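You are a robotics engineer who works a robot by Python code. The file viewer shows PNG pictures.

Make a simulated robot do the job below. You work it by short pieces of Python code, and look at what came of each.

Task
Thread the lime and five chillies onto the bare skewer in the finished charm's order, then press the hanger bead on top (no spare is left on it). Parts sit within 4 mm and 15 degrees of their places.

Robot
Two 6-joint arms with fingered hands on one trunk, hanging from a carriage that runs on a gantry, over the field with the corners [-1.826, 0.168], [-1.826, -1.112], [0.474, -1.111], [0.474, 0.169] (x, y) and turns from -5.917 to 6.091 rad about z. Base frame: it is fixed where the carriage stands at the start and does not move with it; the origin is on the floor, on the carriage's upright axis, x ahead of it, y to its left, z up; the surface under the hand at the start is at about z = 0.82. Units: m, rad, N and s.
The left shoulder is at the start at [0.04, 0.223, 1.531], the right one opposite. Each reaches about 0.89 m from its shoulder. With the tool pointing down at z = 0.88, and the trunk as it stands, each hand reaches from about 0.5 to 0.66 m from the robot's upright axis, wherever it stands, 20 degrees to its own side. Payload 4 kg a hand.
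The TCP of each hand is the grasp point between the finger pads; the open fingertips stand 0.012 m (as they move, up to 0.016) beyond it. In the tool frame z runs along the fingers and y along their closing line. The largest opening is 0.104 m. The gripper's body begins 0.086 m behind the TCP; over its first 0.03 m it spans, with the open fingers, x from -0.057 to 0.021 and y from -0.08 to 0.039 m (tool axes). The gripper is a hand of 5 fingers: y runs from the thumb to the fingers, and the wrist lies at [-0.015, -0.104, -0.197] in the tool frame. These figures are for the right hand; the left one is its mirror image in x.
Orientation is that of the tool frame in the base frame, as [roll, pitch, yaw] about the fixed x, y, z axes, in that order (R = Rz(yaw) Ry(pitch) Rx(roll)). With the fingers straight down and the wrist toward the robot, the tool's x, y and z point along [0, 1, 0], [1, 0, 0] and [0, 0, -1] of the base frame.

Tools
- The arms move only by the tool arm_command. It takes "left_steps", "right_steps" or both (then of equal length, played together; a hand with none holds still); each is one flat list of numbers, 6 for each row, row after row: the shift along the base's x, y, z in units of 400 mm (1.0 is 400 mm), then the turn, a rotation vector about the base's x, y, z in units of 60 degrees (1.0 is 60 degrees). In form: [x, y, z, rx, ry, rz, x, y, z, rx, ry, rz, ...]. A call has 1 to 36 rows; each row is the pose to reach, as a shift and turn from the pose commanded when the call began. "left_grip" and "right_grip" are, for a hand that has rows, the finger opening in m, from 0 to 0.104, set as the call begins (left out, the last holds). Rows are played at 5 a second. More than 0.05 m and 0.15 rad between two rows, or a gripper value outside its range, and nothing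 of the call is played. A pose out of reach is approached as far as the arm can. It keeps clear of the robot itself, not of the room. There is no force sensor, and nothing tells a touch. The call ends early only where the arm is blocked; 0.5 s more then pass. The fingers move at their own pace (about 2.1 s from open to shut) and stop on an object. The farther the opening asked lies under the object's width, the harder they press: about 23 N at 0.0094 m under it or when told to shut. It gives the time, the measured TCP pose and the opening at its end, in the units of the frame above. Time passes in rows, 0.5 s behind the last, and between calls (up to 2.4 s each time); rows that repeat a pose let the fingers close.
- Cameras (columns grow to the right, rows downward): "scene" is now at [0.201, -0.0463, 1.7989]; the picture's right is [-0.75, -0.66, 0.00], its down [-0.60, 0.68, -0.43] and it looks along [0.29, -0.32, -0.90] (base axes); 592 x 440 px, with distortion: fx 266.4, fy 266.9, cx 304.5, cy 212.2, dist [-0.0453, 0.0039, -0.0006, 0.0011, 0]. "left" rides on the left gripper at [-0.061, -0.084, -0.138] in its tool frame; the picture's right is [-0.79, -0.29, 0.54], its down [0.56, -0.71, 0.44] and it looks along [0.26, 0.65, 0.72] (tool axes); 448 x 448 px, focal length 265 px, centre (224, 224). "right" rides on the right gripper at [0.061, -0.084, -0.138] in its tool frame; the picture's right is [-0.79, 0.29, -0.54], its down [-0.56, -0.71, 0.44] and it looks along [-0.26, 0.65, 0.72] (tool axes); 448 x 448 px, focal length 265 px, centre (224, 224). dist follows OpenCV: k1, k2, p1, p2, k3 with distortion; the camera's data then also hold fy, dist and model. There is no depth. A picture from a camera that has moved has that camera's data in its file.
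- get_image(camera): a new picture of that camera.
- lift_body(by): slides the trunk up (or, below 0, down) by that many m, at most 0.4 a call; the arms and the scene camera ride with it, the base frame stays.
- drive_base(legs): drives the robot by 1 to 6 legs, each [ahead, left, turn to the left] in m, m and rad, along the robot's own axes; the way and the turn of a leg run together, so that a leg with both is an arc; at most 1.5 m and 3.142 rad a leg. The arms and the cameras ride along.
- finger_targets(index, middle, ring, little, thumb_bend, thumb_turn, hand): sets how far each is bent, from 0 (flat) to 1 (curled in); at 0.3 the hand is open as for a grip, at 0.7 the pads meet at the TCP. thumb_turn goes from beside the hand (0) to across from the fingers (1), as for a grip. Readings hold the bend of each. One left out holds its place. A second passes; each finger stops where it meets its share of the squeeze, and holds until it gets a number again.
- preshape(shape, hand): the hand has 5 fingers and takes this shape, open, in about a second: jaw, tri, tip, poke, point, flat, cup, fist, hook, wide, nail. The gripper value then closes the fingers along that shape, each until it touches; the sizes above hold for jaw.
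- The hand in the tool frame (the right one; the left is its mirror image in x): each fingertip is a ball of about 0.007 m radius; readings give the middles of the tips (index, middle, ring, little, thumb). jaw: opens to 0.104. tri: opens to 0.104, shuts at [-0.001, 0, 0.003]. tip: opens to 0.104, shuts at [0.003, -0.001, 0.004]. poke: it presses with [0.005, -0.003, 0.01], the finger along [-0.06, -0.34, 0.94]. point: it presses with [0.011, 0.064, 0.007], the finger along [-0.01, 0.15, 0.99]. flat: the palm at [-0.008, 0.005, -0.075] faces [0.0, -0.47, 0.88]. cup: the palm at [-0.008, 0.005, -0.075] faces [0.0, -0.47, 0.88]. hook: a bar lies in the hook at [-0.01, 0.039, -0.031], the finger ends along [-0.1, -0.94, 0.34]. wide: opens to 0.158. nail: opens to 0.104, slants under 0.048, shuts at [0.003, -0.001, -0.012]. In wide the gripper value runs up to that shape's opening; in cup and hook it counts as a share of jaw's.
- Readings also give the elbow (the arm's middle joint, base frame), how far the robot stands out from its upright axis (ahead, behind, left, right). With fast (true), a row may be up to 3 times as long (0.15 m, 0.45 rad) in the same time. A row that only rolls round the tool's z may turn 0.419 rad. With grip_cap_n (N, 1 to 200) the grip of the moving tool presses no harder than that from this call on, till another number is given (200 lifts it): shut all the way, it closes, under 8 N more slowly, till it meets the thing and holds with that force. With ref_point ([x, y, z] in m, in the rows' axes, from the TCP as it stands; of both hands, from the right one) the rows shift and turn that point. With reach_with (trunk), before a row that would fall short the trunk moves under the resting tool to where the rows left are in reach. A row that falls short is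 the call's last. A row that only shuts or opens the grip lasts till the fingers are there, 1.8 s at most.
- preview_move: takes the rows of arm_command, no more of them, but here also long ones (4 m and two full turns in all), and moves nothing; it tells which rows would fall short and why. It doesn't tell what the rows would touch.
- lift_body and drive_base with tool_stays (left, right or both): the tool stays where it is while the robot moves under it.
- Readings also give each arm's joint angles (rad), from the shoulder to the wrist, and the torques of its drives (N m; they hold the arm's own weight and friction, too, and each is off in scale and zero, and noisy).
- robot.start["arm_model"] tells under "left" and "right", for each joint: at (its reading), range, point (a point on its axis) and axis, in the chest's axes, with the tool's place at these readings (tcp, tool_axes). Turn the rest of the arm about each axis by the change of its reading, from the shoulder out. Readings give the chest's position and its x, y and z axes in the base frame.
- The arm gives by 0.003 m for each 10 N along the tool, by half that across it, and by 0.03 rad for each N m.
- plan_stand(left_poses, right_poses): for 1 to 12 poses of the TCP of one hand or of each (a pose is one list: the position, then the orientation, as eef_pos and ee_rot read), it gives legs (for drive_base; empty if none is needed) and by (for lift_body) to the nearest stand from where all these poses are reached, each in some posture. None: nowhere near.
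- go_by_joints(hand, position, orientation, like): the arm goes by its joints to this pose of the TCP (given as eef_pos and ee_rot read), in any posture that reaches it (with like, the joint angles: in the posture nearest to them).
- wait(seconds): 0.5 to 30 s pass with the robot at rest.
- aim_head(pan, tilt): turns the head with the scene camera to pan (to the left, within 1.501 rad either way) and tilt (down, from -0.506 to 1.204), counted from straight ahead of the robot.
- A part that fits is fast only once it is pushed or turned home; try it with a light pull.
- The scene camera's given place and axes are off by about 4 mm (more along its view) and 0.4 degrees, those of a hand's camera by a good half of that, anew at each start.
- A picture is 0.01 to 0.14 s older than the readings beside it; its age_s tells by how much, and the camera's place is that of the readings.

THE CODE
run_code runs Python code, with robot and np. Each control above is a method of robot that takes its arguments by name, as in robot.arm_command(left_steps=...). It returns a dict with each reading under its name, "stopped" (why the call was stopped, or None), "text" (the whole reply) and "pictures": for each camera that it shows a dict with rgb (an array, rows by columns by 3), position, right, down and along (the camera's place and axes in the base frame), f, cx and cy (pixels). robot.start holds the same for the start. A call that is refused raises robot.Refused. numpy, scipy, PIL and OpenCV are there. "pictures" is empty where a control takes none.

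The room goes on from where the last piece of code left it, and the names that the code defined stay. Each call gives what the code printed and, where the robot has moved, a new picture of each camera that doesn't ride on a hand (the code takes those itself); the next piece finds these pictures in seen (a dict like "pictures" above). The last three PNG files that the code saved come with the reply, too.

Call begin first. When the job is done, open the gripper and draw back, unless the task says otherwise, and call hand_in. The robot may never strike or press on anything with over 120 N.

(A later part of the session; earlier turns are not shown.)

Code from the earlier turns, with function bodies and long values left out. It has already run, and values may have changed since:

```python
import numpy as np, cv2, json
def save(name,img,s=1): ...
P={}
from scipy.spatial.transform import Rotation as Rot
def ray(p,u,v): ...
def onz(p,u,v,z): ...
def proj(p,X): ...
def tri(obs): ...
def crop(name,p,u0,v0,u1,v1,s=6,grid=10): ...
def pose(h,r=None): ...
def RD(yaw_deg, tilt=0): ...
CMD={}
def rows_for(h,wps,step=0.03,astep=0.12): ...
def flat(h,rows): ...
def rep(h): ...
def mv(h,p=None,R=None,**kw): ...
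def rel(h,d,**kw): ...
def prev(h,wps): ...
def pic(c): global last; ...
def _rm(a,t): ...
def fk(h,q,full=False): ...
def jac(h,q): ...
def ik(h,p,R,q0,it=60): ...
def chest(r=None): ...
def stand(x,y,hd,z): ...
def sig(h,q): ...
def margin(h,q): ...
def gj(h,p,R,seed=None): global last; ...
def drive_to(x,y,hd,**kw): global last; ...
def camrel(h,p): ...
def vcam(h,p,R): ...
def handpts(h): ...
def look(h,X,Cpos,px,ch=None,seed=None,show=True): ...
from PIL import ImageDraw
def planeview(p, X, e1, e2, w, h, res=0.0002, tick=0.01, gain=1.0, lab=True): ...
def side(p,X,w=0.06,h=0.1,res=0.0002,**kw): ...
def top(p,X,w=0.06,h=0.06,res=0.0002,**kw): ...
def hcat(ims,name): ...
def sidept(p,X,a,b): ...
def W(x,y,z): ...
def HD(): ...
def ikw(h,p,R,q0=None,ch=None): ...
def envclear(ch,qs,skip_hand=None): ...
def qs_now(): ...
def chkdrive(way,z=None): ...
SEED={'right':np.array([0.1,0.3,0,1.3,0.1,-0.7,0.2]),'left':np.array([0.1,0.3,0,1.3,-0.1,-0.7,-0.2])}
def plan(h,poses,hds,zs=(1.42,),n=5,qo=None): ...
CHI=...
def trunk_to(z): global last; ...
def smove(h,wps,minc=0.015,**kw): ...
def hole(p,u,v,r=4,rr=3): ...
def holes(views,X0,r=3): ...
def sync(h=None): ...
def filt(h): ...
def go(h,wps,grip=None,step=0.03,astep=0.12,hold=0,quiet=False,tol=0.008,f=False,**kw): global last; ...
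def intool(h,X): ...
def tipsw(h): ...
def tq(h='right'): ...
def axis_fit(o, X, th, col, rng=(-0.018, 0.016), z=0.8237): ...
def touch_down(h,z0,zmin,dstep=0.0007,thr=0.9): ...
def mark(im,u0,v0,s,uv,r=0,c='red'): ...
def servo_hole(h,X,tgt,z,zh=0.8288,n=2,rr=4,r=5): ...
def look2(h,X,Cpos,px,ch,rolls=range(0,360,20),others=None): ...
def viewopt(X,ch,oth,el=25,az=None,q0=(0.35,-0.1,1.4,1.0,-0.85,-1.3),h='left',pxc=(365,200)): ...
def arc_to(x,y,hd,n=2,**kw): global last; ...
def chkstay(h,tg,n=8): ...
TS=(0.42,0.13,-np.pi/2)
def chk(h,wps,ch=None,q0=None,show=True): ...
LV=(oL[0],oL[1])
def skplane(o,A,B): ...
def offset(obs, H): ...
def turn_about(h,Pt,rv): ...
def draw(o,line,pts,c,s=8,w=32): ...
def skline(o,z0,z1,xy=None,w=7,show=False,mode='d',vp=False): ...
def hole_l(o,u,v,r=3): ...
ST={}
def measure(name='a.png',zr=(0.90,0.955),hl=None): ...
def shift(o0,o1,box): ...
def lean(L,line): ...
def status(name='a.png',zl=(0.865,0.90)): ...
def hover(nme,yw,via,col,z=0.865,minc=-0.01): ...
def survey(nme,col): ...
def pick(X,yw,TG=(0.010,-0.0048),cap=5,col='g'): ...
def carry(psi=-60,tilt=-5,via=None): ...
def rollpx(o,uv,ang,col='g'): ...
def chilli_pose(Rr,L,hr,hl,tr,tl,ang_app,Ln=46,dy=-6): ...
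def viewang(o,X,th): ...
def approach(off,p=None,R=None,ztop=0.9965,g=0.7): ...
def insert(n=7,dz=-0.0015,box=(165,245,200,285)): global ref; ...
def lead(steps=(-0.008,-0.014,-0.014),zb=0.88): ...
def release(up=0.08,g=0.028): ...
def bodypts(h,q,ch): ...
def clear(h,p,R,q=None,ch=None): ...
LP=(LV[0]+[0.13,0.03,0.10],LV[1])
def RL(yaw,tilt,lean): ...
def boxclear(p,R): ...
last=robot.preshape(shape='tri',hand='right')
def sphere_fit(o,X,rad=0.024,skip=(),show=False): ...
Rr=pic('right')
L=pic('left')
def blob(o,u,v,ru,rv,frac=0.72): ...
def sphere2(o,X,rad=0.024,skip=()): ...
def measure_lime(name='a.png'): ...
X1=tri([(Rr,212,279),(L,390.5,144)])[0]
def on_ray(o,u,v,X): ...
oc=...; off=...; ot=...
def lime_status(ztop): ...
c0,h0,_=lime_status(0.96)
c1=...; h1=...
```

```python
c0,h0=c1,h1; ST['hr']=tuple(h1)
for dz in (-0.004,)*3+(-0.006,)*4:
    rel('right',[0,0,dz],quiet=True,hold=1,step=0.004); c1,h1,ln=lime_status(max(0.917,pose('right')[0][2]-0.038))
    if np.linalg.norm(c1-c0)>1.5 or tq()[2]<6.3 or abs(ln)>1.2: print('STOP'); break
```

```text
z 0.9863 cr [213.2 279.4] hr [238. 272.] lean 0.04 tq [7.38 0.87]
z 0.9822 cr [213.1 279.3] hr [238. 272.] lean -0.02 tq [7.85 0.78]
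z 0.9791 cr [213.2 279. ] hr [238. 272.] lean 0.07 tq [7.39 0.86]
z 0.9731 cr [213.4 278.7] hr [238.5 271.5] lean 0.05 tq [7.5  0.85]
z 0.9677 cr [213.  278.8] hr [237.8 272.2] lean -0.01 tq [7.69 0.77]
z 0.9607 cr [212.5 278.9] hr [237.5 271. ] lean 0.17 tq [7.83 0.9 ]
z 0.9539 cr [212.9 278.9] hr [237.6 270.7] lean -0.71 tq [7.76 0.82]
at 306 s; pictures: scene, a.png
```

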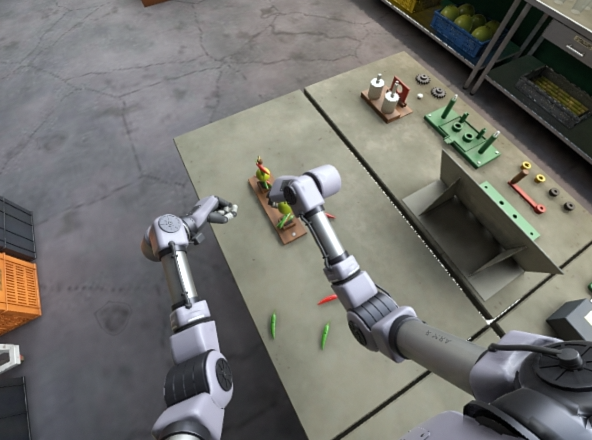

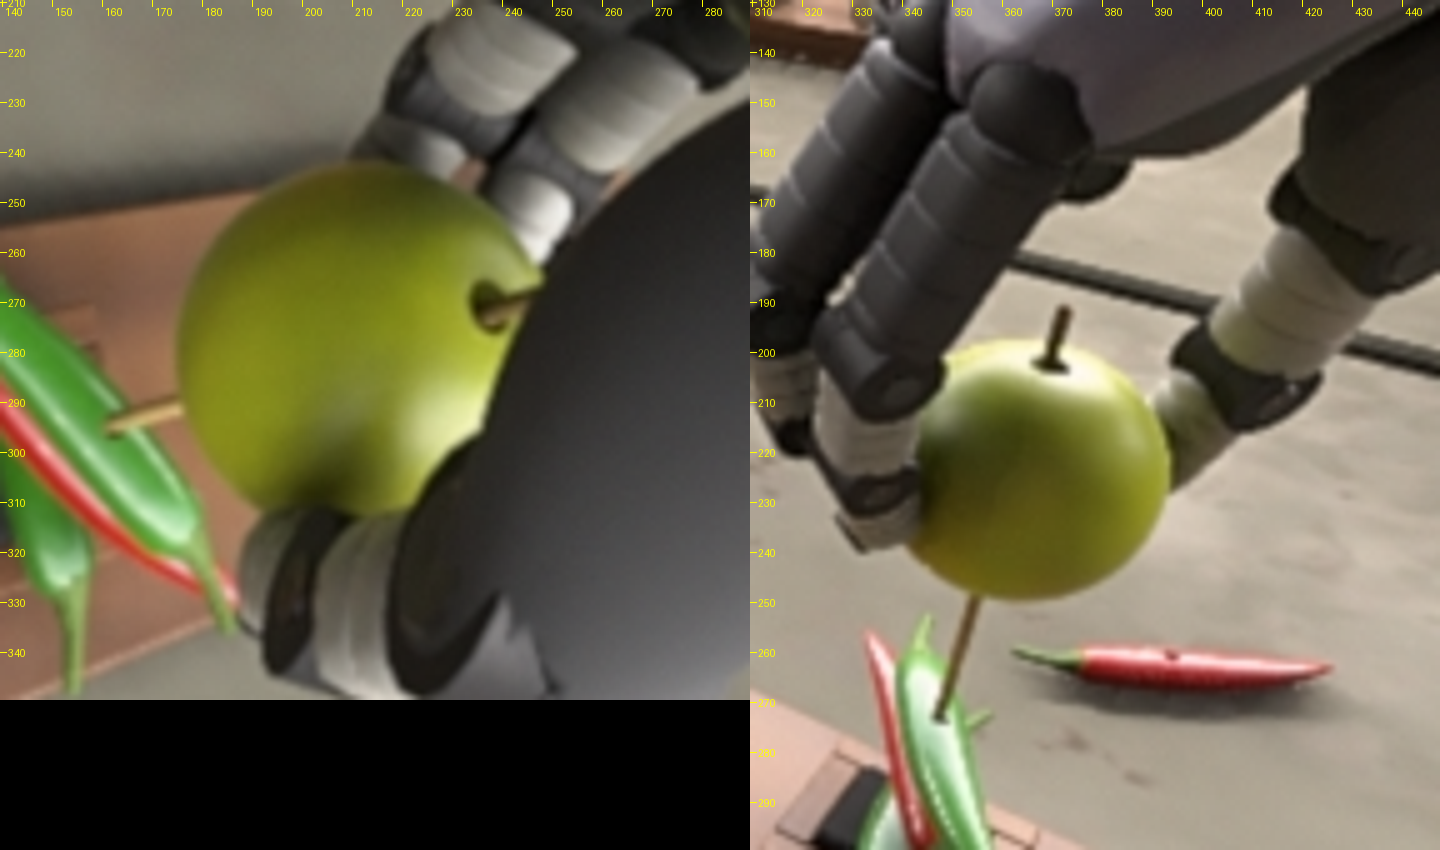

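```python
for dz in (-0.012,-0.010):
    rel('right',[0,0,dz],quiet=True,hold=1,step=0.004); print(pose('right')[0],tq(),last['right_width'])
L=pic('left'); crop('b.png',L,300,150,448,320,5)
release(up=0.09,g=0.066); ST['stack']=0.936
```

```text
[ 0.2411 -0.452   0.9441] [13.92 -1.76  7.37 -0.59  0.82  0.13] 0.0369
[ 0.2413 -0.4522  0.9343] [14.6  -2.13  7.96 -0.57  0.79  0.14] 0.0369
right pos [ 0.2404 -0.4532  1.0253] err mm [-0.4 -0.5  4.2] rot err deg [ 0.1 -0.1 -0. ] w 0.0685 q [0.415, -0.133, 0.0, 1.688, 0.218, -1.529, -0.792] stopped None
at 312 s; pictures: scene, b.png, a.png
```

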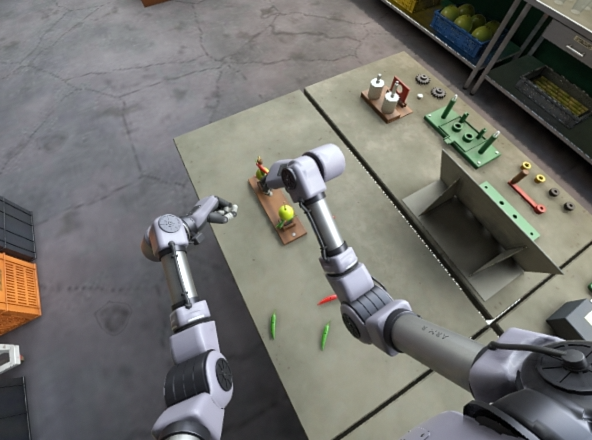

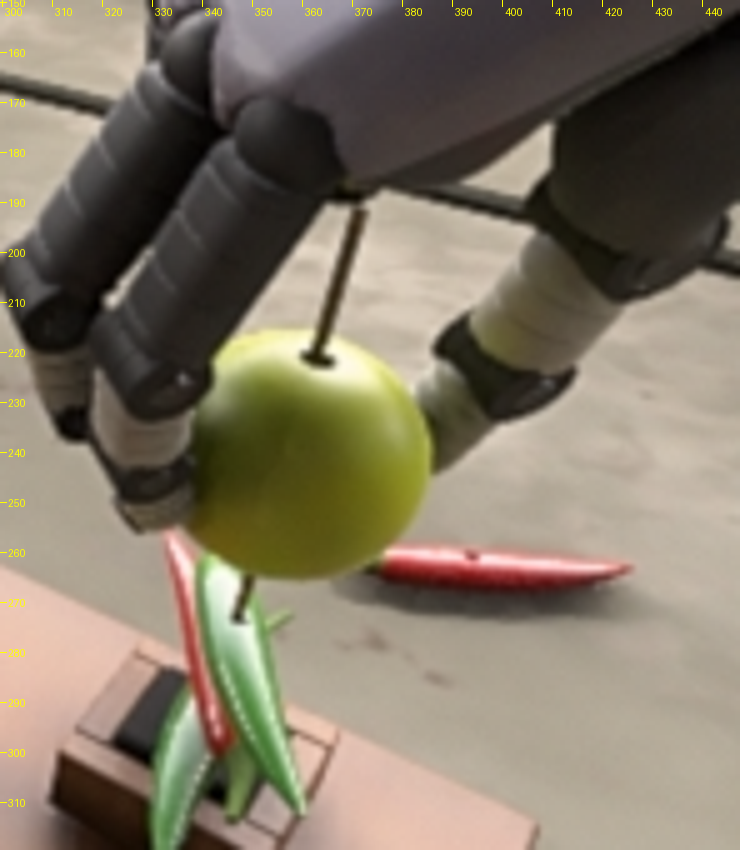

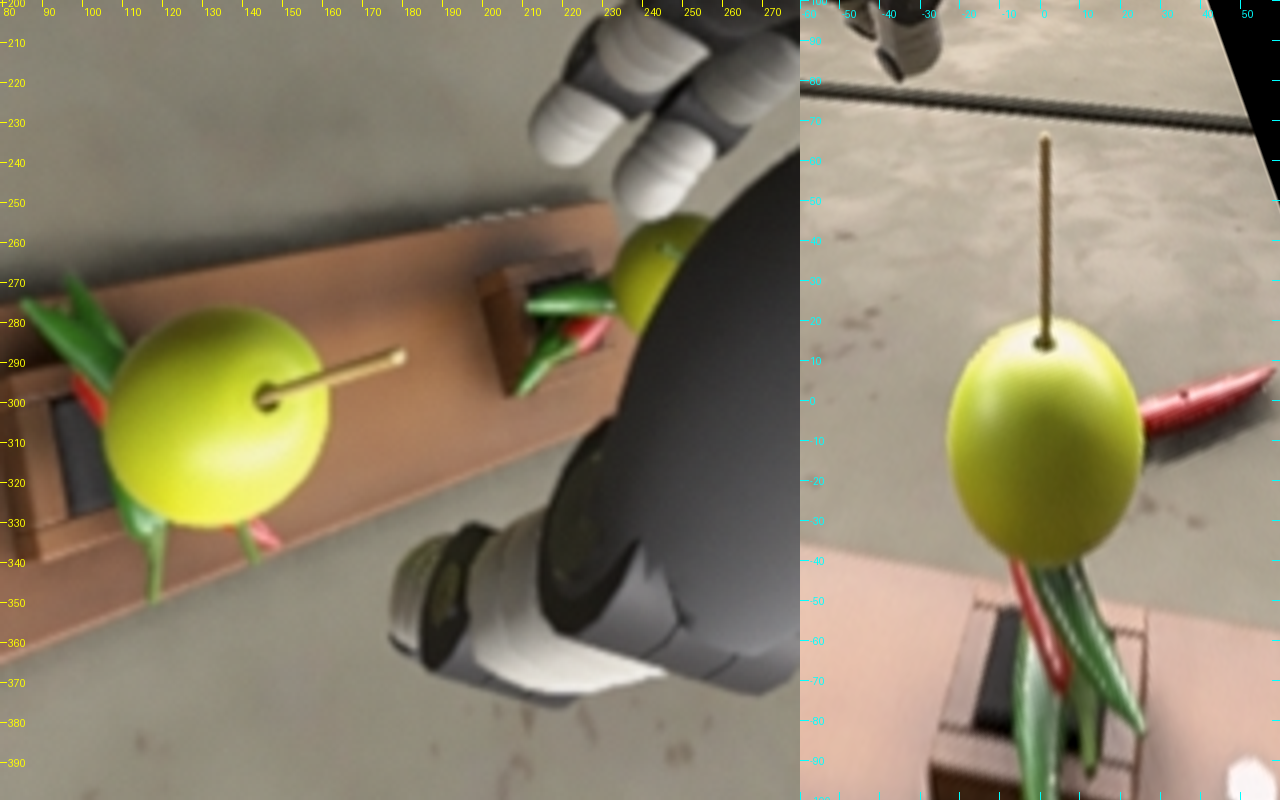

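```python
CHI['gB']=(0.428,-0.187,60)
PARKQ=np.array([0.9,0.0,0,1.6,0.4,-1.0,-0.5]); print(fk('left',PARKQ,True)[0],fk('left',PARKQ,True)[2])
out=[]
for nme in ('gB','gA'):
  x,y,th=CHI[nme]; R=RD(th-104)
  for hd in (-45,-35,-25,-15,-5):
    for bx in np.arange(0.0,0.42,0.05):
        for z in (1.43,1.48):
            ch=stand(bx,0.16,np.radians(hd),z); q=SEED['right']; sc=[]
            for zz in (0.812,0.88):
                q,e,mg,sg=ikw('right',[x,y,zz],R,q,ch)
                if e>1e-3 or sig('right',q)[1]>0: sc=None;break
                cl=envclear(ch,{'right':q,'left':PARKQ},'right'); sc.append([mg,sg,*cl[[0,1,2,6]]])
            if sc is None: continue
            s=np.min(sc,0); out.append((min(s[0]/0.15,s[1]/0.08,s[2:].min()/0.06),nme,hd,round(bx,2),z,np.round(s,3)))
out.sort(key=lambda o:-o[0])
for o in out[:10]: print(o)
```

```text
[ 0.7623  0.2039 -0.0201] [[ 0.04    0.1524  0.    ]
 [ 0.04    0.223   0.    ]
 [ 0.3284  0.2229 -0.1902]
 [ 0.4118  0.2229 -0.1291]
 [ 0.5571  0.2806  0.0246]
 [ 0.6089  0.2626  0.0229]]
(np.float64(1.0168993387344323), 'gB', -5, np.float64(0.2), 1.43, array([0.153, 0.088, 0.126, 0.082, 0.067, 0.314]))
(np.float64(0.9598748536674427), 'gB', -5, np.float64(0.25), 1.43, array([0.177, 0.077, 0.132, 0.082, 0.097, 0.31 ]))
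(np.float64(0.8606553709987577), 'gB', -5, np.float64(0.2), 1.48, array([0.166, 0.069, 0.138, 0.103, 0.067, 0.308]))
(np.float64(0.7866741911115587), 'gB', -5, np.float64(0.15), 1.43, array([0.135, 0.095, 0.123, 0.088, 0.047, 0.315]))
(np.float64(0.7866741911115587), 'gB', -5, np.float64(0.15), 1.48, array([0.149, 0.076, 0.13 , 0.109, 0.047, 0.31 ]))
(np.float64(0.78478444957662), 'gB', -5, np.float64(0.3), 1.43, array([0.212, 0.063, 0.149, 0.082, 0.132, 0.304]))
(np.float64(0.7412133325246375), 'gB', -5, np.float64(0.25), 1.48, array([0.189, 0.059, 0.152, 0.103, 0.097, 0.303]))
(np.float64(0.7256947579217446), 'gB', -35, np.float64(0.4), 1.48, array([0.109, 0.058, 0.236, 0.103, 0.174, 0.324]))
(np.float64(0.7114675266396311), 'gB', -15, np.float64(0.3), 1.43, array([0.107, 0.07 , 0.156, 0.082, 0.132, 0.318]))
(np.float64(0.6963219111468365), 'gB', -25, np.float64(0.4), 1.43, array([0.186, 0.056, 0.194, 0.082, 0.213, 0.321]))
at 312 s; pictures: none, as the robot has not moved
```

```python
print('stall leg',onz(P['scene'],215,127,0))
smove('right',[(CMD['right'][0]+[0,0,0.04],None),([0.13,-0.33,1.08],RD(-80))],minc=0)
last=robot.preshape(shape='nail',hand='right')
smove('left',[LP])
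PARKQ=np.array([0.8,0.05,0,1.6,0.7,-1.2,-0.3]); c,C=chest(); p,R=fk('left',PARKQ); LPK=(p,R)
smove('left',[(C@p+c,Rot.from_matrix(C@R))])
trunk_to(1.47)
tgt=(0.225,0.155,np.radians(-6)); x0,y0,h0=last['robot x, y, heading']
if chkdrive([(x0,y0,tgt[2]),tgt])>0.04:
    drive_to(x0,y0,tgt[2]); drive_to(*tgt)
    print(np.round(envclear(stand(*tgt,1.43),qs_now()),3),CMD['right'][0])
```

```text
stall leg [ 1.9261 -0.7858  0.    ]
chk right ok err 0.0000 margin 0.11 sig 0.074 dq 0.11 clear table/charm/skewer/room [0.188 0.089 0.063 0.107] q [ 0.13  0.19  0.    2.25  0.28 -1.72 -0.  ]
right pos [ 0.1288 -0.3297  1.0813] err mm [-1.2  0.3  1.3] rot err deg [-0.  -0.  -0.1] w 0.0685 q [0.124, 0.206, 0.0, 2.253, 0.288, -1.712, 0.005] stopped None
chk left ok err 0.0000 margin 0.09 sig 0.095 dq 0.08 clear table/charm/skewer/room [0.142 0.101 0.106 0.107] q [ 0.49  0.06  0.    1.58  0.96 -1.47 -0.2 ]
left pos [ 0.5166 -0.46    1.0749] err mm [-2.8  0.3 -1.5] rot err deg [0.1 0.  0.2] w 0.0 q [0.487, 0.054, 0.0, 1.58, 0.955, -1.463, -0.202] stopped None
chk left ok err 0.0000 margin 0.33 sig 0.126 dq 0.03 clear table/charm/skewer/room [0.234 0.253 0.256 0.107] q [ 0.8   0.05  0.    1.6   0.7  -1.2  -0.3 ]
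left pos [ 0.5683 -0.5952  1.2905] err mm [-0.2  0.8  0.7] rot err deg [ 0.3  0.  -0.1] w 0.0 q [0.801, 0.049, 0.0, 1.599, 0.702, -1.204, -0.298] stopped None
chest [0.4187, 0.1285, 1.4683] None
drive clear (poster,red,offers,back,table,charm,skewer) [0.201 0.102 0.085 0.342 0.228 0.15  0.137]
base [0.4178, 0.1275, -0.075] chest [0.4188, 0.1287, 1.4683] None
base [0.2248, 0.1546, -0.103] chest [0.2246, 0.1562, 1.4683] None
[0.246 0.087 0.085 0.382 0.19  0.35  0.237] [ 0.6519 -0.1775  1.1411]
at 326 s; pictures: scene
```

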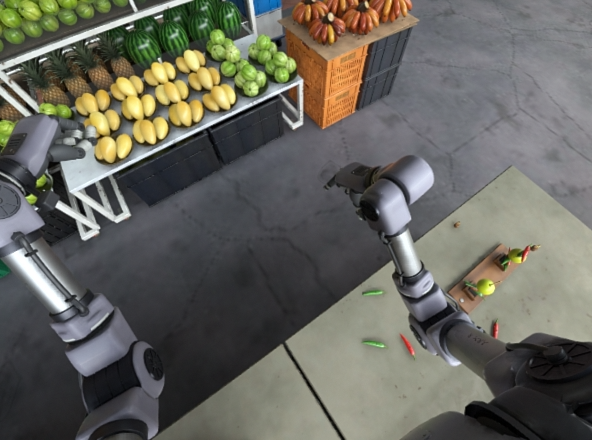

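```python
trunk_to(1.43)
X=hover('gB',-44,[([0.58,-0.19,0.97],RD(-15))],'g',minc=0.02)
```

```text
chest [0.2256, 0.1548, 1.4303] None
chk right ok err 0.0000 margin 0.19 sig 0.075 dq 0.08 clear table/charm/skewer/room [0.031 0.325 0.188 0.086] q [-0.7   0.02  0.    1.99 -0.52 -0.83  0.95]
right pos [ 0.4191 -0.2009  0.8662] err mm [-0.7  0.4  1.2] rot err deg [ 0.2 -0.1  0.1] w 0.0255 q [-0.705, 0.021, 0.0, 1.991, -0.513, -0.827, 0.946] stopped None
hole [ 0.4318 -0.1855  0.8288] axis (np.float64(59.938530807843776), np.float64(0.00012326369282890918), np.float64(0.015000000000000001))
at 330 s; pictures: scene, a.png
```

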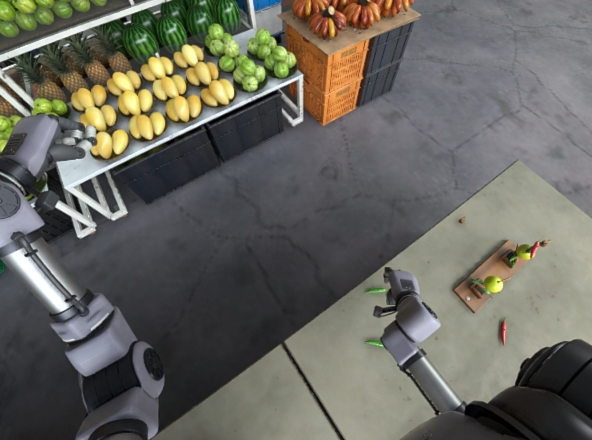

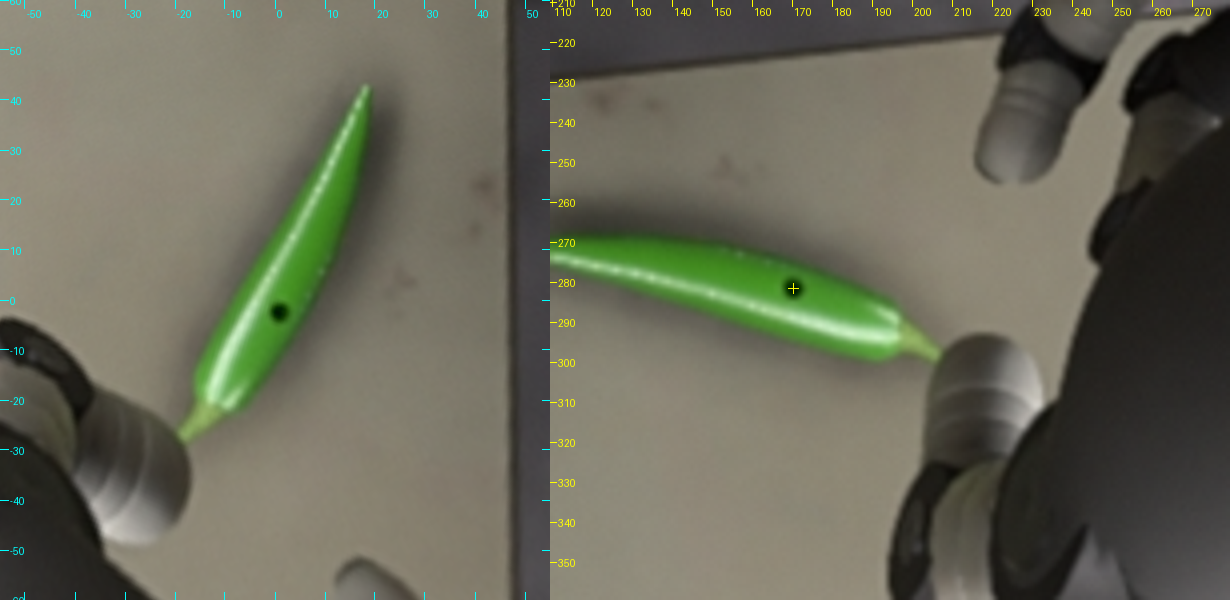

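```python
PK=pick(X,-44,col='g')
```

```text
chk right ok err 0.0000 margin 0.18 sig 0.095 dq 0.05 clear table/charm/skewer/room [0.011 0.329 0.193 0.086] q [-0.66 -0.    0.    1.9  -0.55 -0.79  0.97]
right pos [ 0.4279 -0.1939  0.8453] err mm [-0.4  2.1  0.3] rot err deg [0.1 0.  0.1] w 0.0255 q [-0.658, -0.007, 0.0, 1.902, -0.552, -0.785, 0.962] stopped None
  hole px [195.5 286.4] world [ 0.4283 -0.1863  0.8288] corr mm [-3.1 -2.9]
  hole px [200.3 277.6] world [ 0.4298 -0.1866  0.8288] corr mm [ 0.  -0.1]
   z cmd 0.8172 meas 0.8158 elbow 6.70 wrist 0.53
   z cmd 0.8164 meas 0.8160 elbow 6.65 wrist 0.39
   z cmd 0.8156 meas 0.8159 elbow 6.56 wrist 0.37
   z cmd 0.8148 meas 0.8157 elbow 6.50 wrist 0.45
   z cmd 0.8140 meas 0.8154 elbow 5.79 wrist 0.45
0.0085 [ 0.0069  0.0079 -0.0118  0.0006 -0.0141 -0.0138]
0.0064 [ 0.0069  0.0079 -0.0118 -0.0003 -0.013  -0.0124]
[212.2 269.8] [-6.93 16.21  0.4  23.64]
[212.4 271. ] [-7.71 16.31  0.36 20.99]
[208.8 273.8] [-7.55 14.05  0.3  17.53]
at 340 s; pictures: scene, a.png
```

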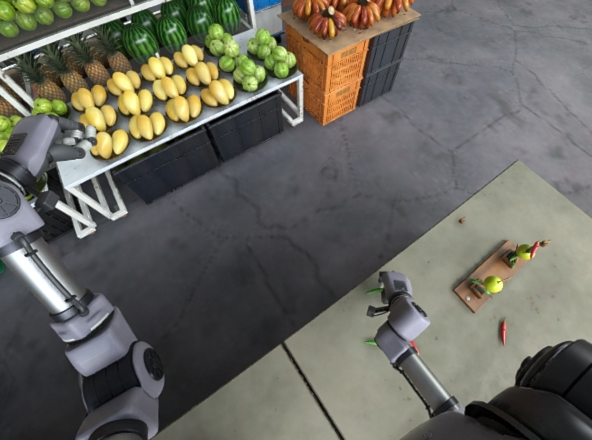

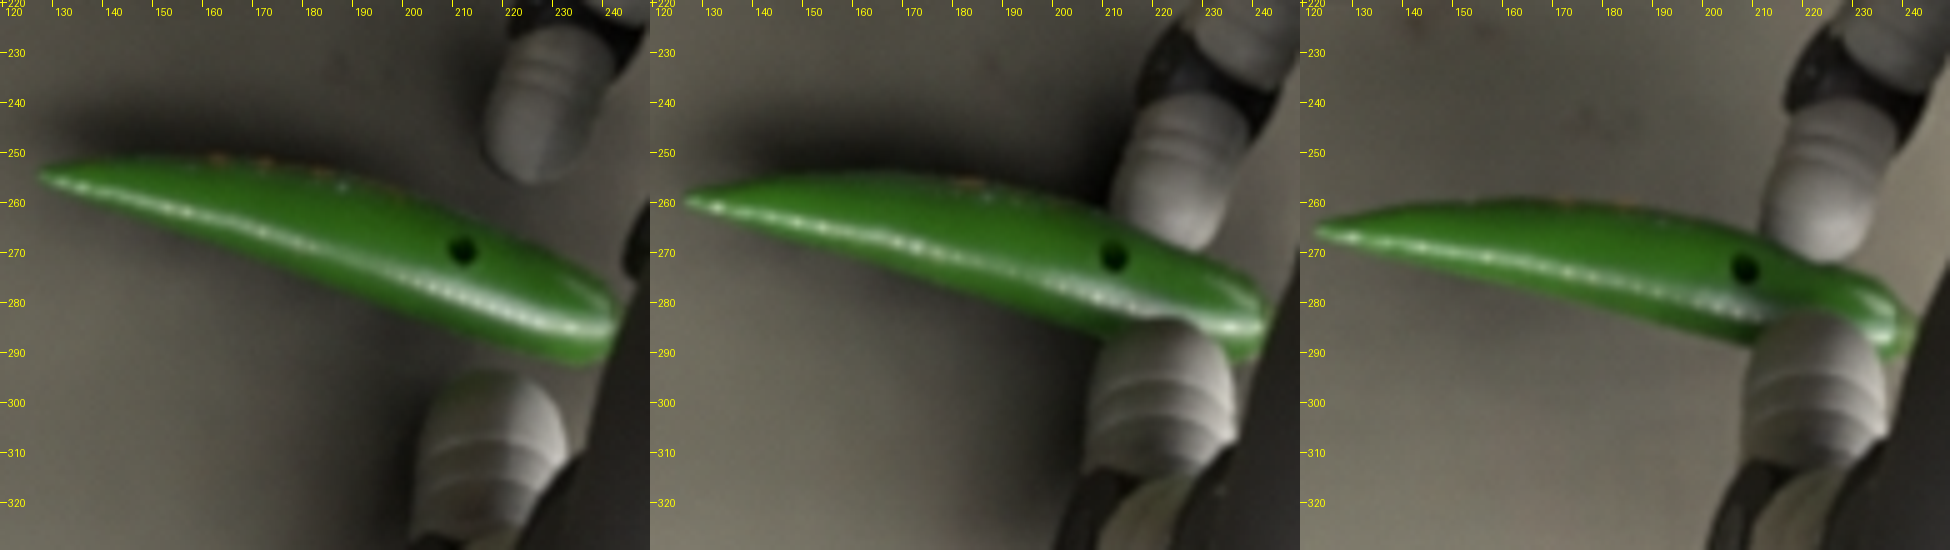

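```python
smove('right',[(CMD['right'][0]+[0,0,0.03],None),([0.42,-0.24,0.875],RD(-32))],step=0.02,astep=0.08)
mid=(0.31,0.14,np.radians(-35))
if chkstay('right',mid):
    arc_to(*mid,n=1,tool_stays='right')
    if chkdrive([TS])>0.02:
        arc_to(*TS,n=2); print(CMD['right'][0],hole(pic('right'),*ST['hr'],rr=4),last['right_width'])
```

```text
chk right ok err 0.0000 margin 0.18 sig 0.096 dq 0.10 clear table/charm/skewer/room [0.015 0.301 0.17  0.086] q [-0.75  0.27  0.    2.02 -0.29 -0.76  0.86]
right pos [ 0.42   -0.2419  0.8757] err mm [ 0.  -1.9  0.7] rot err deg [-0.2  0.1 -0.4] w 0.0061 q [-0.752, 0.274, 0.0, 2.021, -0.298, -0.764, 0.867] stopped None
stay: e,mg,sg [-0.     0.106  0.102] clear [0.109 0.087 0.085 0.273 0.158 0.366 0.246]
base [0.3117, 0.1382, -0.606] chest [0.3141, 0.1386, 1.4304] None []
drive clear (poster,red,offers,back,table,charm,skewer) [0.196 0.064 0.086 0.328 0.032 0.212 0.091]
base [0.4235, 0.1327, -1.558] chest [0.4234, 0.1324, 1.4299] None []
[ 0.1772 -0.1793  0.8766] (208.12369890279047, 272.08639712458296) 0.0062
at 350 s; pictures: scene
```

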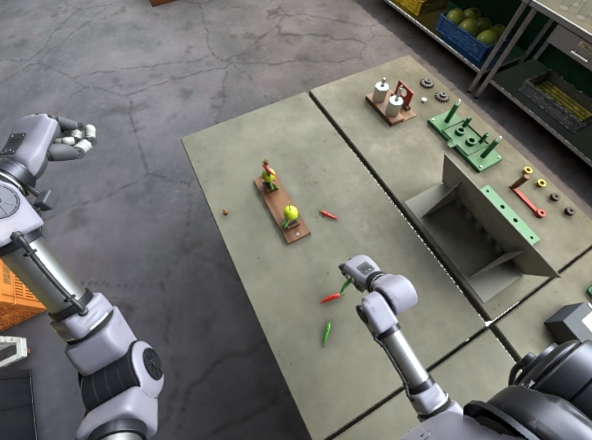

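```python
smove('right',[([0.15,-0.27,0.93],RD(-65))],step=0.02,astep=0.08)
trunk_to(1.41)
smove('left',[LP,(LV[0]+[0.08,0,0.04],LV[1]),LV])
Rr,L=carry(-60,-2)
```

```text
chk right ok err 0.0000 margin 0.16 sig 0.109 dq 0.07 clear table/charm/skewer/room [0.052 0.239 0.086 0.075] q [-0.23  0.23  0.    2.04  0.43 -1.19 -0.33]
right pos [ 0.1508 -0.2686  0.93  ] err mm [0.8 1.4 0. ] rot err deg [ 0.1  0.1 -0.2] w 0.0063 q [-0.229, 0.216, 0.0, 2.044, 0.419, -1.194, -0.335] stopped None
chest [0.4226, 0.1331, 1.4098] None
chk left ok err 0.0000 margin 0.06 sig 0.080 dq 0.07 clear table/charm/skewer/room [0.131 0.085 0.092 0.102] q [ 0.62 -0.23  0.    1.02  0.76 -1.14 -0.49]
left pos [ 0.388  -0.4911  0.9792] err mm [-1.4 -0.8  2.8] rot err deg [ 0.1 -0.1  0. ] w 0.0 q [0.621, -0.23, 0.0, 1.026, 0.756, -1.141, -0.48] stopped None
chk right ok err 0.0000 margin 0.17 sig 0.110 dq 0.08 clear table/charm/skewer/room [0.083 0.044 0.004 0.102] q [ 0.44 -0.08  0.    1.56  0.21 -1.46 -0.46]
right pos [ 0.2388 -0.4602  0.9965] err mm [0.6 0.5 0.7] rot err deg [-0.2  0.2  0.5] w 0.0063 q [0.433, -0.084, 0.0, 1.571, 0.202, -1.461, -0.469] stopped None
(208.64285715691358, 272.74563491938545) [-6.39 13.97  0.37 21.86] 0.0063
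at 360 s; pictures: scene, a.png
```

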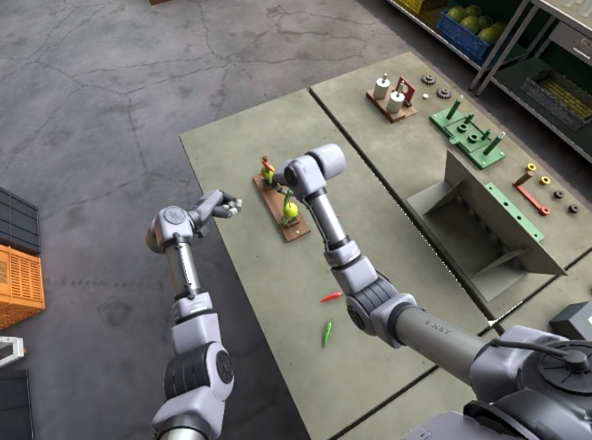

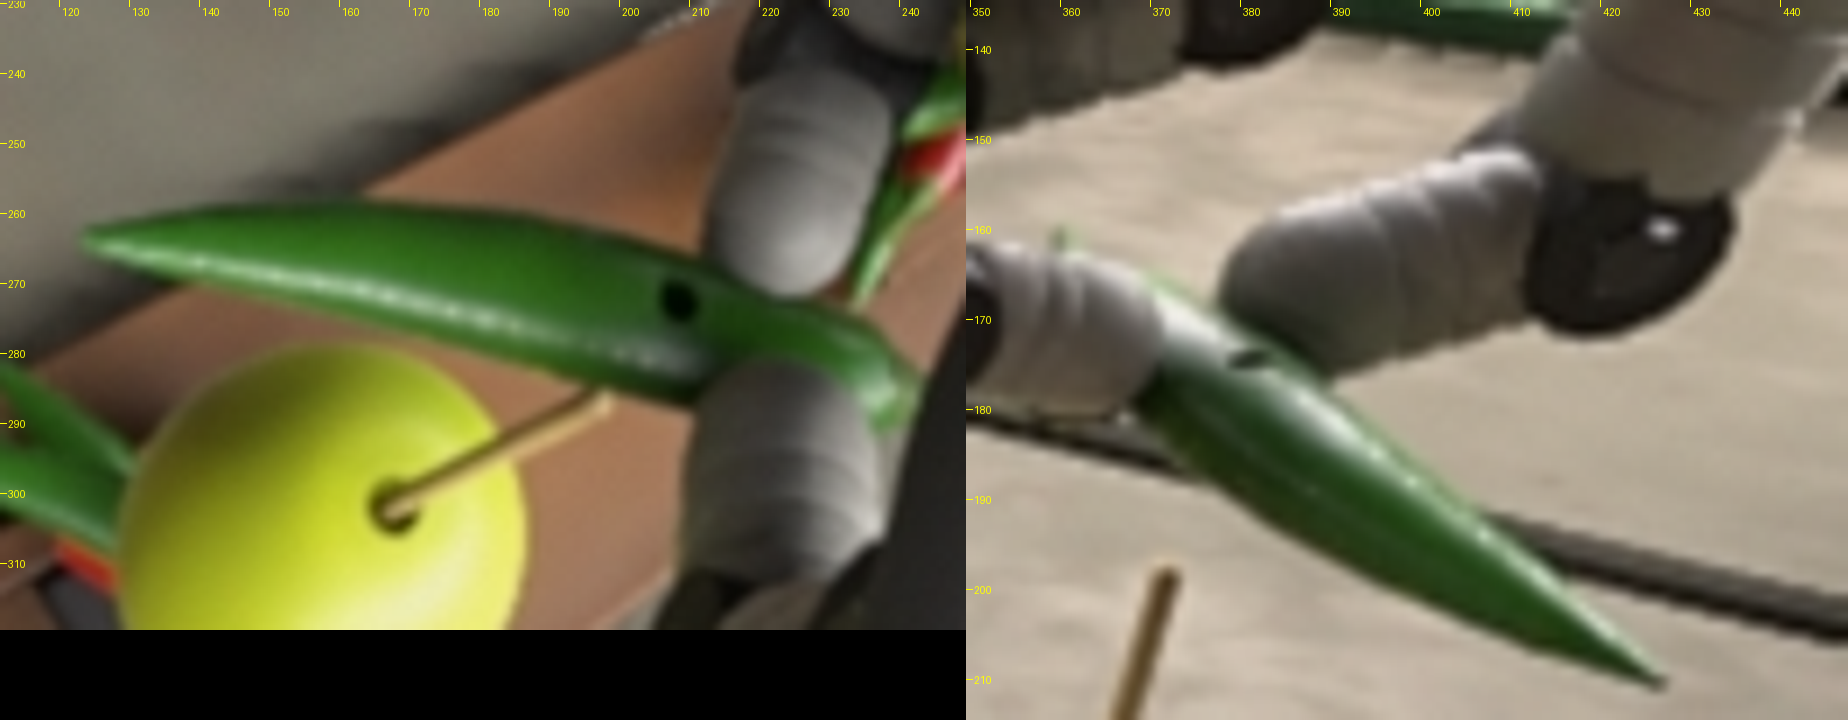

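```python
hl=hole_l(L,381,174.3); print(hl)
H,n=chilli_pose(Rr,L,ST['hr'],hl,(123,264),(427.5,210.5),21.9,46,-6)
SKm=tri([(Rr,197.3,286.7),(L,372,198.3)]); print('tip',SKm)
for zr,vp in (((0.941,0.955),True),((0.967,0.981),True),((0.941,0.981),False)):
    ln=skline(Rr,*zr,xy=np.array([0.2425,-0.451]),mode='gr',vp=vp,show=True); c_,n_=skplane(Rr,*ln); print('   dist of tip from plane mm',round(n_@(on_ray(Rr,197.3,286.7,SKm[0])-c_)*1000,2),lean(Rr,ln))
print('left lean',lean(L,skline(L,0.945,0.98)))
```

```text
(380.76232983773826, 174.5996665503577)
hole [ 0.2467 -0.4478  1.0081] [1.0, 1.0] tip [ 0.2737 -0.4096  1.0022] [0.4, 0.4] len 47.2 pitch -0.4 yaw 54.8 view 22.5 roll 0.6 axis [-0.0031  0.0112  0.9999]
tip (array([ 0.2422, -0.4502,  0.984 ]), [0.4, 0.4])
   line [172.9048 299.1476] [180.4244 295.3566] n 9 of 9 rms 0.06
   dist of tip from plane mm -0.08 -0.0012963588021566944
   line [185.3035 287.4209] [194.3892 282.5151] n 1 of 11 rms 0.0
   dist of tip from plane mm 3.25 -0.0014850675297599777
   line [172.8224 298.9637] [197.2944 288.0616] n 18 of 27 rms 0.13
   dist of tip from plane mm -0.79 -1.2195838228015345
left lean 0.036431600318531855
at 360 s; pictures: none, as the robot has not moved
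```

```python
SK=np.array([0.2425,-0.451]); ST['mk']=dict(zr=(0.941,0.955)); ST['zl']=(0.945,0.973)
off=measure(None,hl=hl,**ST['mk'])
off=approach(off,ztop=0.9975)
```

```text
numpy/_core/fromnumeric.py:3860: RuntimeWarning: Mean of empty slice.
  return _methods._mean(a, axis=axis, dtype=dtype,
numpy/_core/_methods.py:144: RuntimeWarning: invalid value encountered in scalar divide
  ret = ret.dtype.type(ret / rcount)
Traceback (most recent call last):
  File "code95", line 3, in <module>
    off=measure(None,hl=hl,**ST['mk'])
  File "code53", line 34, in measure
    lr=skline(Rr,*zr,mode='gr',vp=True); ll=skline(L,*ST.get('zl',(0.92,0.975)))
  File "code53", line 9, in skline
    a=(B-A)/np.linalg.norm(B-A); n=np.array([-a[1],a[0]]); t=np.arange(-ww,ww+.01,0.25); S_=np.arange(0,np.linalg.norm(B-A),1.0)
                                                                                            ~~~~~~~~~^^^^^^^^^^^^^^^^^^^^^^^^^^^
ValueError: arange: cannot compute length
at 360 s; pictures: none, as the robot has not moved
```

```python
_skline=skline
def skridge(o,z0,z1,w=8,hw=1.7):
    A,B=proj(o,[[*SK,z0],[*SK,z1]]); im=cv2.GaussianBlur(o['rgb'].astype(np.float32),(0,0),0.5); g=im[...,1]/(im[...,0]+1)
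    a=(B-A)/np.linalg.norm(B-A); n=np.array([-a[1],a[0]]); t=np.arange(-w-5,w+5.01,0.1); S_=np.arange(0,np.linalg.norm(B-A),0.5)
    P_=A+S_[:,None,None]*a+t[None,:,None]*n
    v=np.median(cv2.remap(g,P_[...,0].astype(np.float32),P_[...,1].astype(np.float32),cv2.INTER_LINEAR),0)
    f=lambda x:np.interp(x,t,v); c=np.arange(-w,w,0.1)
    r=np.minimum(ST['sgn']*(f(c)-f(c-hw-1.8)),ST['sgn']*(f(c)-f(c+hw+1.8))); c0=c[r.argmax()]
    for _ in range(3):
        tt=c0+np.arange(-hw-2.3,hw+2.31,0.1); d=ST['sgn']*(f(tt)-np.linspace(f(tt[0]),f(tt[-1]),len(tt))); wt=np.clip(np.minimum(d,0.6*d.max())-0.3*d.max(),0,None); c0=(wt*tt).sum()/wt.sum()
    M=(A+B)/2+n*c0; VP=proj(o,o['position']+[0,0,-1])[0]; a=(M-VP)/np.linalg.norm(M-VP)
    return M-a*6,M+a*6
def skline(o,z0,z1,xy=None,w=7,show=False,mode='d',vp=False):
    if mode=='gr' and ST.get('sgn'): return skridge(o,z0,z1)
    return _skline(o,z0,z1,xy,w,show,mode,vp)
ST['sgn']=-1
ln=skridge(Rr,0.941,0.955); c_,n_=skplane(Rr,*ln); print(ln,'tip dist',n_@(on_ray(Rr,197.3,286.7,SKm[0])-c_)*1000)
off=measure('b.png',hl=hl,**ST['mk'])
off=approach(off,ztop=0.9975)
```

```text
(array([171.2944, 299.9281]), array([182.0087, 294.524 ])) tip dist -0.0635702373528053
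hr [208.6 272.7] hl [380.8 174.6] H [ 0.2467 -0.4478  1.0081] off mm [4.54 1.98] tcp [ 0.2388 -0.4602  0.9965] w 0.0063 tq [7.73 0.79]
hr [208.6 272.8] hl [379.5 174.5] H [ 0.2415 -0.4495  1.0054] off mm [-0.91 -0.14] tcp [ 0.234  -0.4611  0.9946] w 0.0063 tq [7.31 0.83]
hr [208.6 272.7] hl [378.8 179.4] H [ 0.2418 -0.4494  1.0018] off mm [-0.25  0.72] tcp [ 0.2345 -0.4609  0.991 ] w 0.0063 tq [7.72 0.69]
hr [208.7 272.8] hl [375.6 183.5] H [ 0.2422 -0.4504  0.9975] off mm [ 0.21 -0.62] tcp [ 0.2351 -0.4625  0.9866] w 0.0063 tq [7.71 0.7 ]
hr [208.6 272.7] hl [376.6 184.1] H [ 0.2431 -0.4494  0.9977] off mm [0.75 0.33] tcp [ 0.2363 -0.4619  0.9869] w 0.0063 tq [7.46 0.71]
hr [208.7 272.7] hl [376.7 183.4] H [ 0.242  -0.4501  0.9981] off mm [-0.62  0.06] tcp [ 0.2353 -0.4609  0.9875] w 0.0063 tq [7.61 0.71]
hr [208.6 272.7] hl [375.8 184.3] H [ 0.2415 -0.4504  0.9966] off mm [ 0.05 -0.46] tcp [ 0.2352 -0.4626  0.9867] w 0.0063 tq [7.71 0.66]
at 364 s; pictures: scene, b.png, a.png
```

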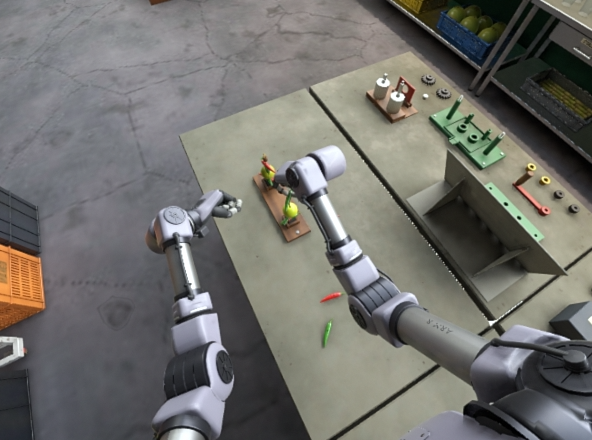

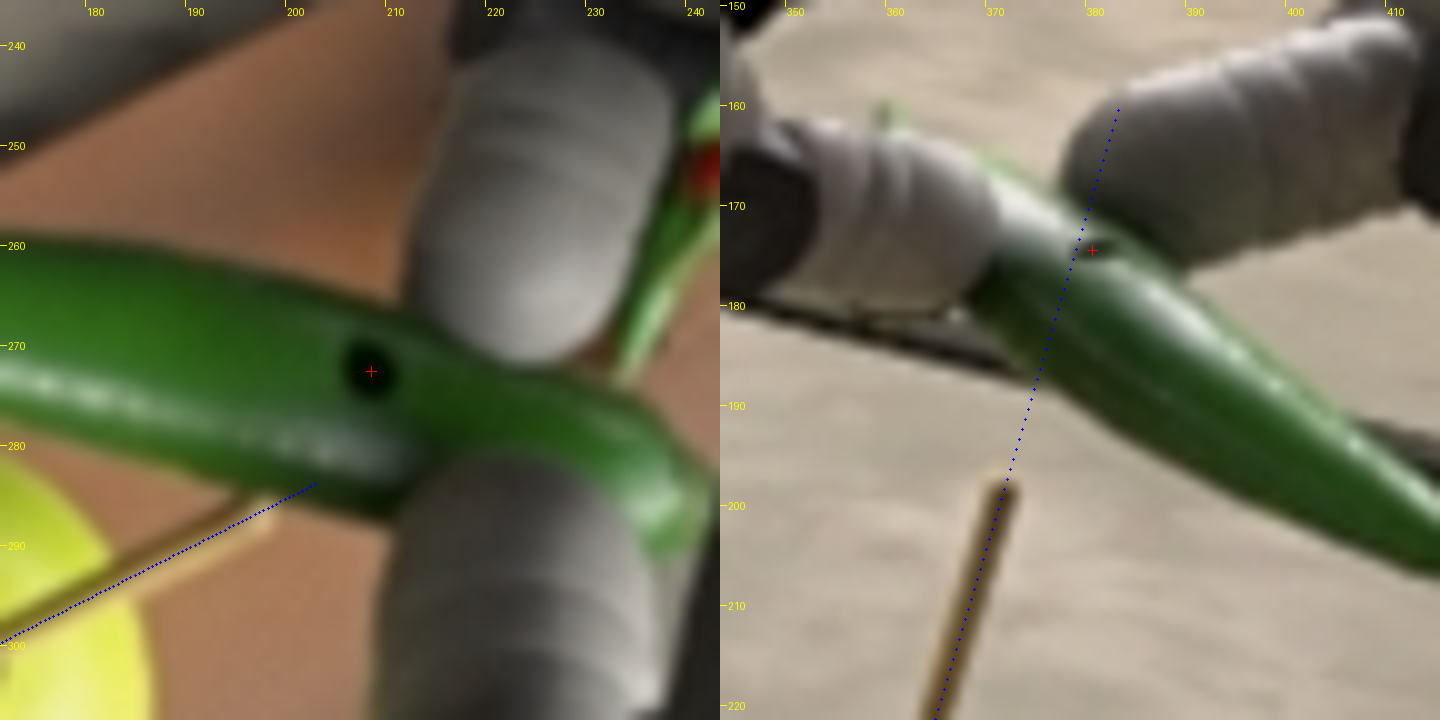

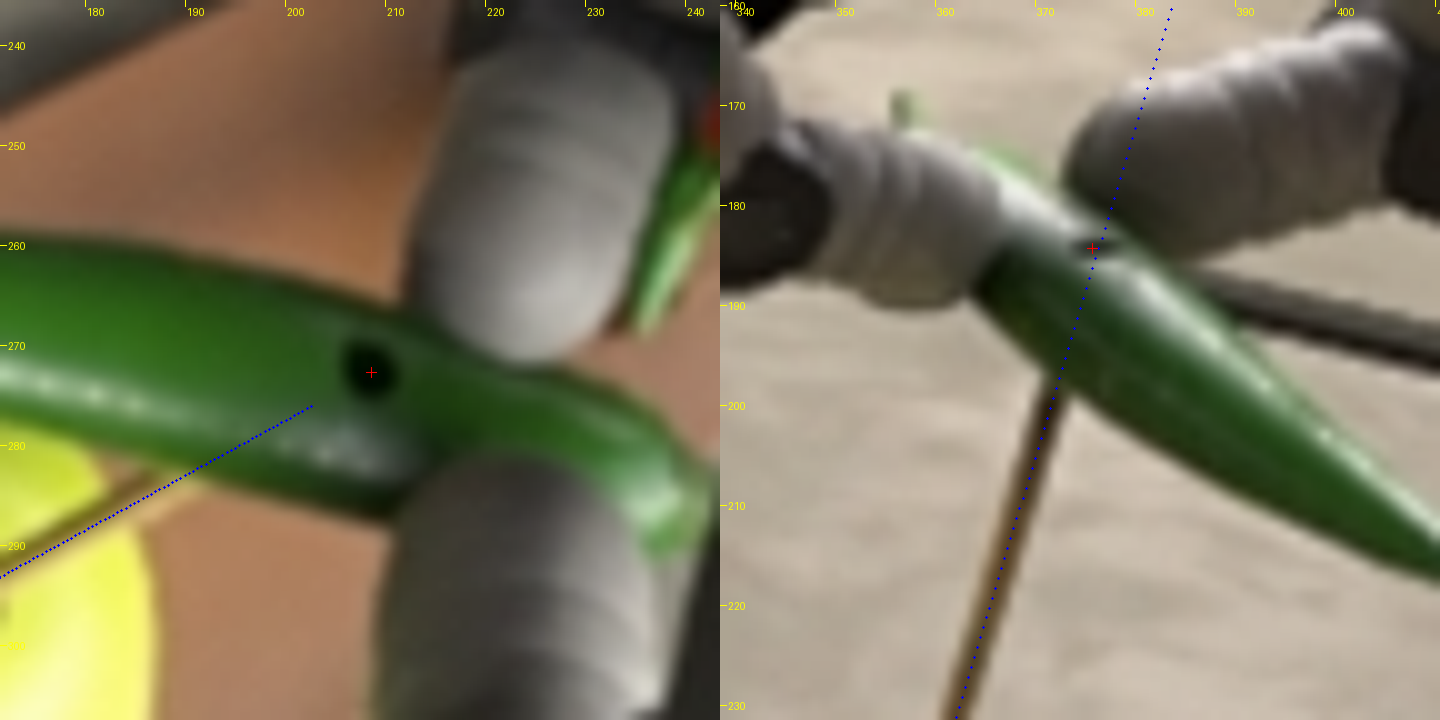

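```python
ST['zl']=(0.945,0.966); ST['mk']=dict(zr=(0.941,0.952))
print(insert(n=8,box=(140,250,175,270)))
```

```text
hr [208.6 272.7] hl [375.5 185.7] H [ 0.243  -0.4499  0.9959] off mm [-0.18 -0.29] tcp [ 0.2349 -0.4618  0.9848] w 0.0063 tq [7.36 0.78]
   shift [-0.01 -0.01] lean -0.00
hr [208.6 272.7] hl [375. 188.] H [ 0.2432 -0.4499  0.9941] off mm [-0.21 -0.45] tcp [ 0.2352 -0.4608  0.9832] w 0.0063 tq [7.45 0.79]
   shift [-0.04 -0.01] lean -0.23
hr [208.7 272.8] hl [373.9 188.9] H [ 0.2411 -0.4508  0.992 ] off mm [-0.45 -0.66] tcp [ 0.2344 -0.4612  0.9808] w 0.0063 tq [7.4  0.78]
   shift [ 0.12 -0.08] lean 0.05
hr [208.6 272.7] hl [372.4 190.4] H [ 0.242  -0.4516  0.9908] off mm [ 0.2  -1.01] tcp [ 0.2353 -0.4631  0.9812] w 0.0063 tq [7.5  0.83]
   shift [-0.03 -0.03] lean 0.28
hr [208.7 272.7] hl [371.9 191.3] H [ 0.2431 -0.4515  0.9903] off mm [ 0.29 -1.17] tcp [ 0.2351 -0.4625  0.9799] w 0.0063 tq [7.43 0.8 ]
   shift [ 0.07 -0.1 ] lean 0.30
hr [208.7 272.7] hl [373.3 194.1] H [ 0.2421 -0.4501  0.9877] off mm [-0.14 -0.26] tcp [ 0.2358 -0.4617  0.9761] w 0.0063 tq [7.8 0.8]
   shift [ 0.03 -0.1 ] lean -0.09
hr [209.9 272.8] hl [372.8 195.5] H [ 0.2407 -0.4514  0.9864] off mm [-0.51 -0.27] tcp [ 0.2338 -0.4617  0.9765] w 0.0063 tq [7.4  0.77]
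   shift [ 0.09 -0.11] lean -0.03
hr [212.  270.4] hl [371.9 196.1] H [ 0.2427 -0.4512  0.9864] off mm [-0.05 -0.73] tcp [ 0.2352 -0.4619  0.975 ] w 0.0063 tq [7.67 0.73]
   shift [ 0.11 -0.09] lean -0.03
True
at 369 s; pictures: scene, a.png
```

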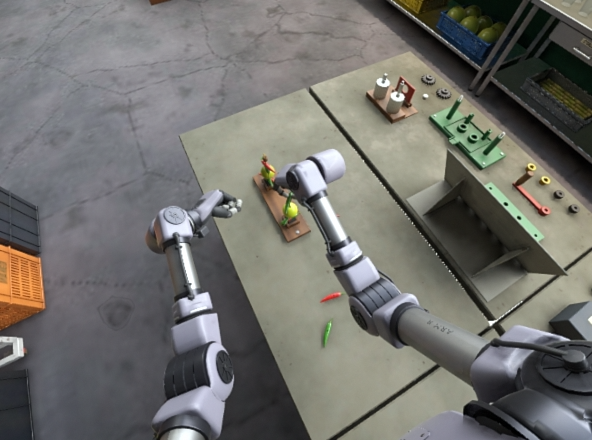

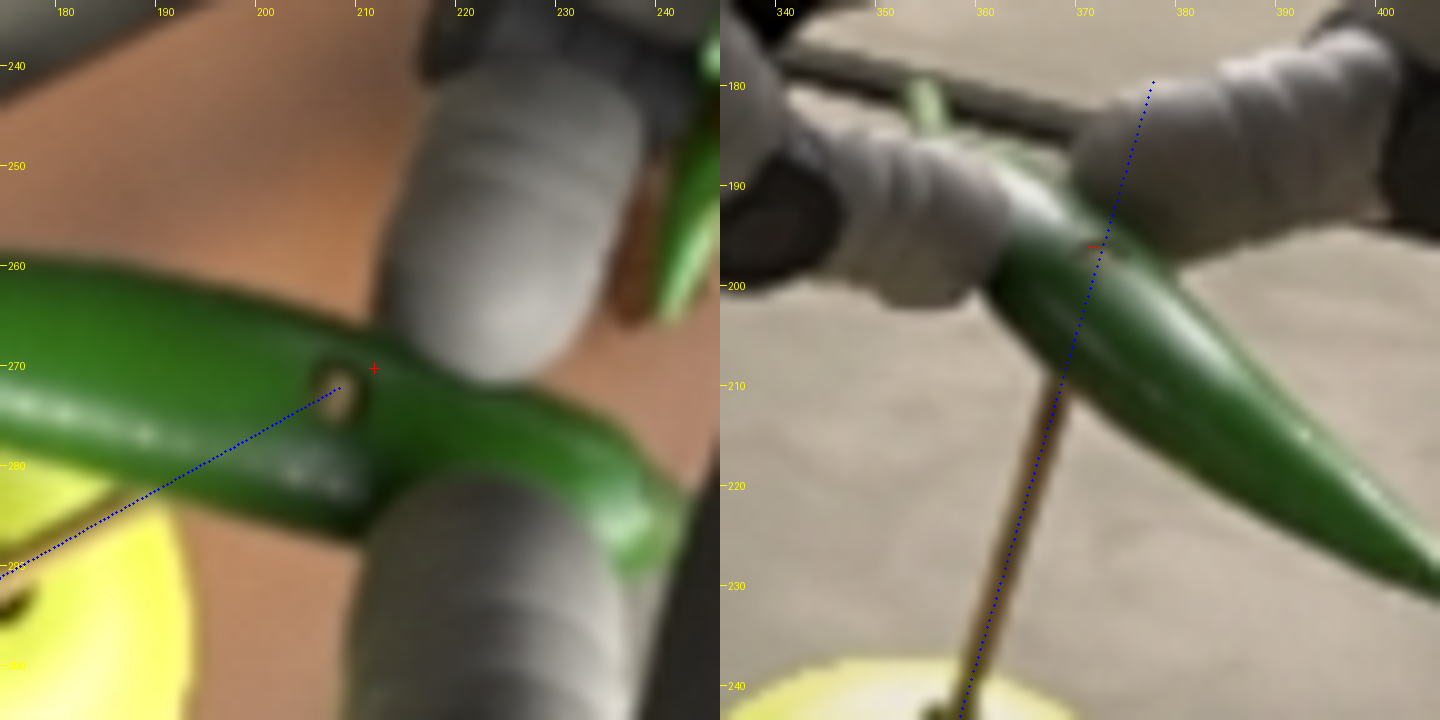

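```python
for dz in (-0.008,-0.013,-0.013):
    rel('right',[0,0,dz],quiet=True,hold=1,step=0.005); print(pose('right')[0],tq()[[2,4]],last['right_width'])
hcat([crop(None,pic('right'),110,200,280,350,5),crop(None,pic('left'),300,150,448,320,5)],'b.png')
release(); ST['stack']=0.947
```

```text
[ 0.2344 -0.4613  0.9666] [7.64 0.78] 0.0063
[ 0.2357 -0.4613  0.9524] [7.57 0.77] 0.0063
[ 0.2344 -0.4609  0.9394] [7.83 0.77] 0.0063
right pos [ 0.235  -0.4605  1.0189] err mm [0.7 2.5 0.1] rot err deg [-0.2  0.2  0.4] w 0.0283 q [0.459, -0.072, 0.0, 1.604, 0.213, -1.517, -0.456] stopped None
at 375 s; pictures: scene, b.png, a.png
```

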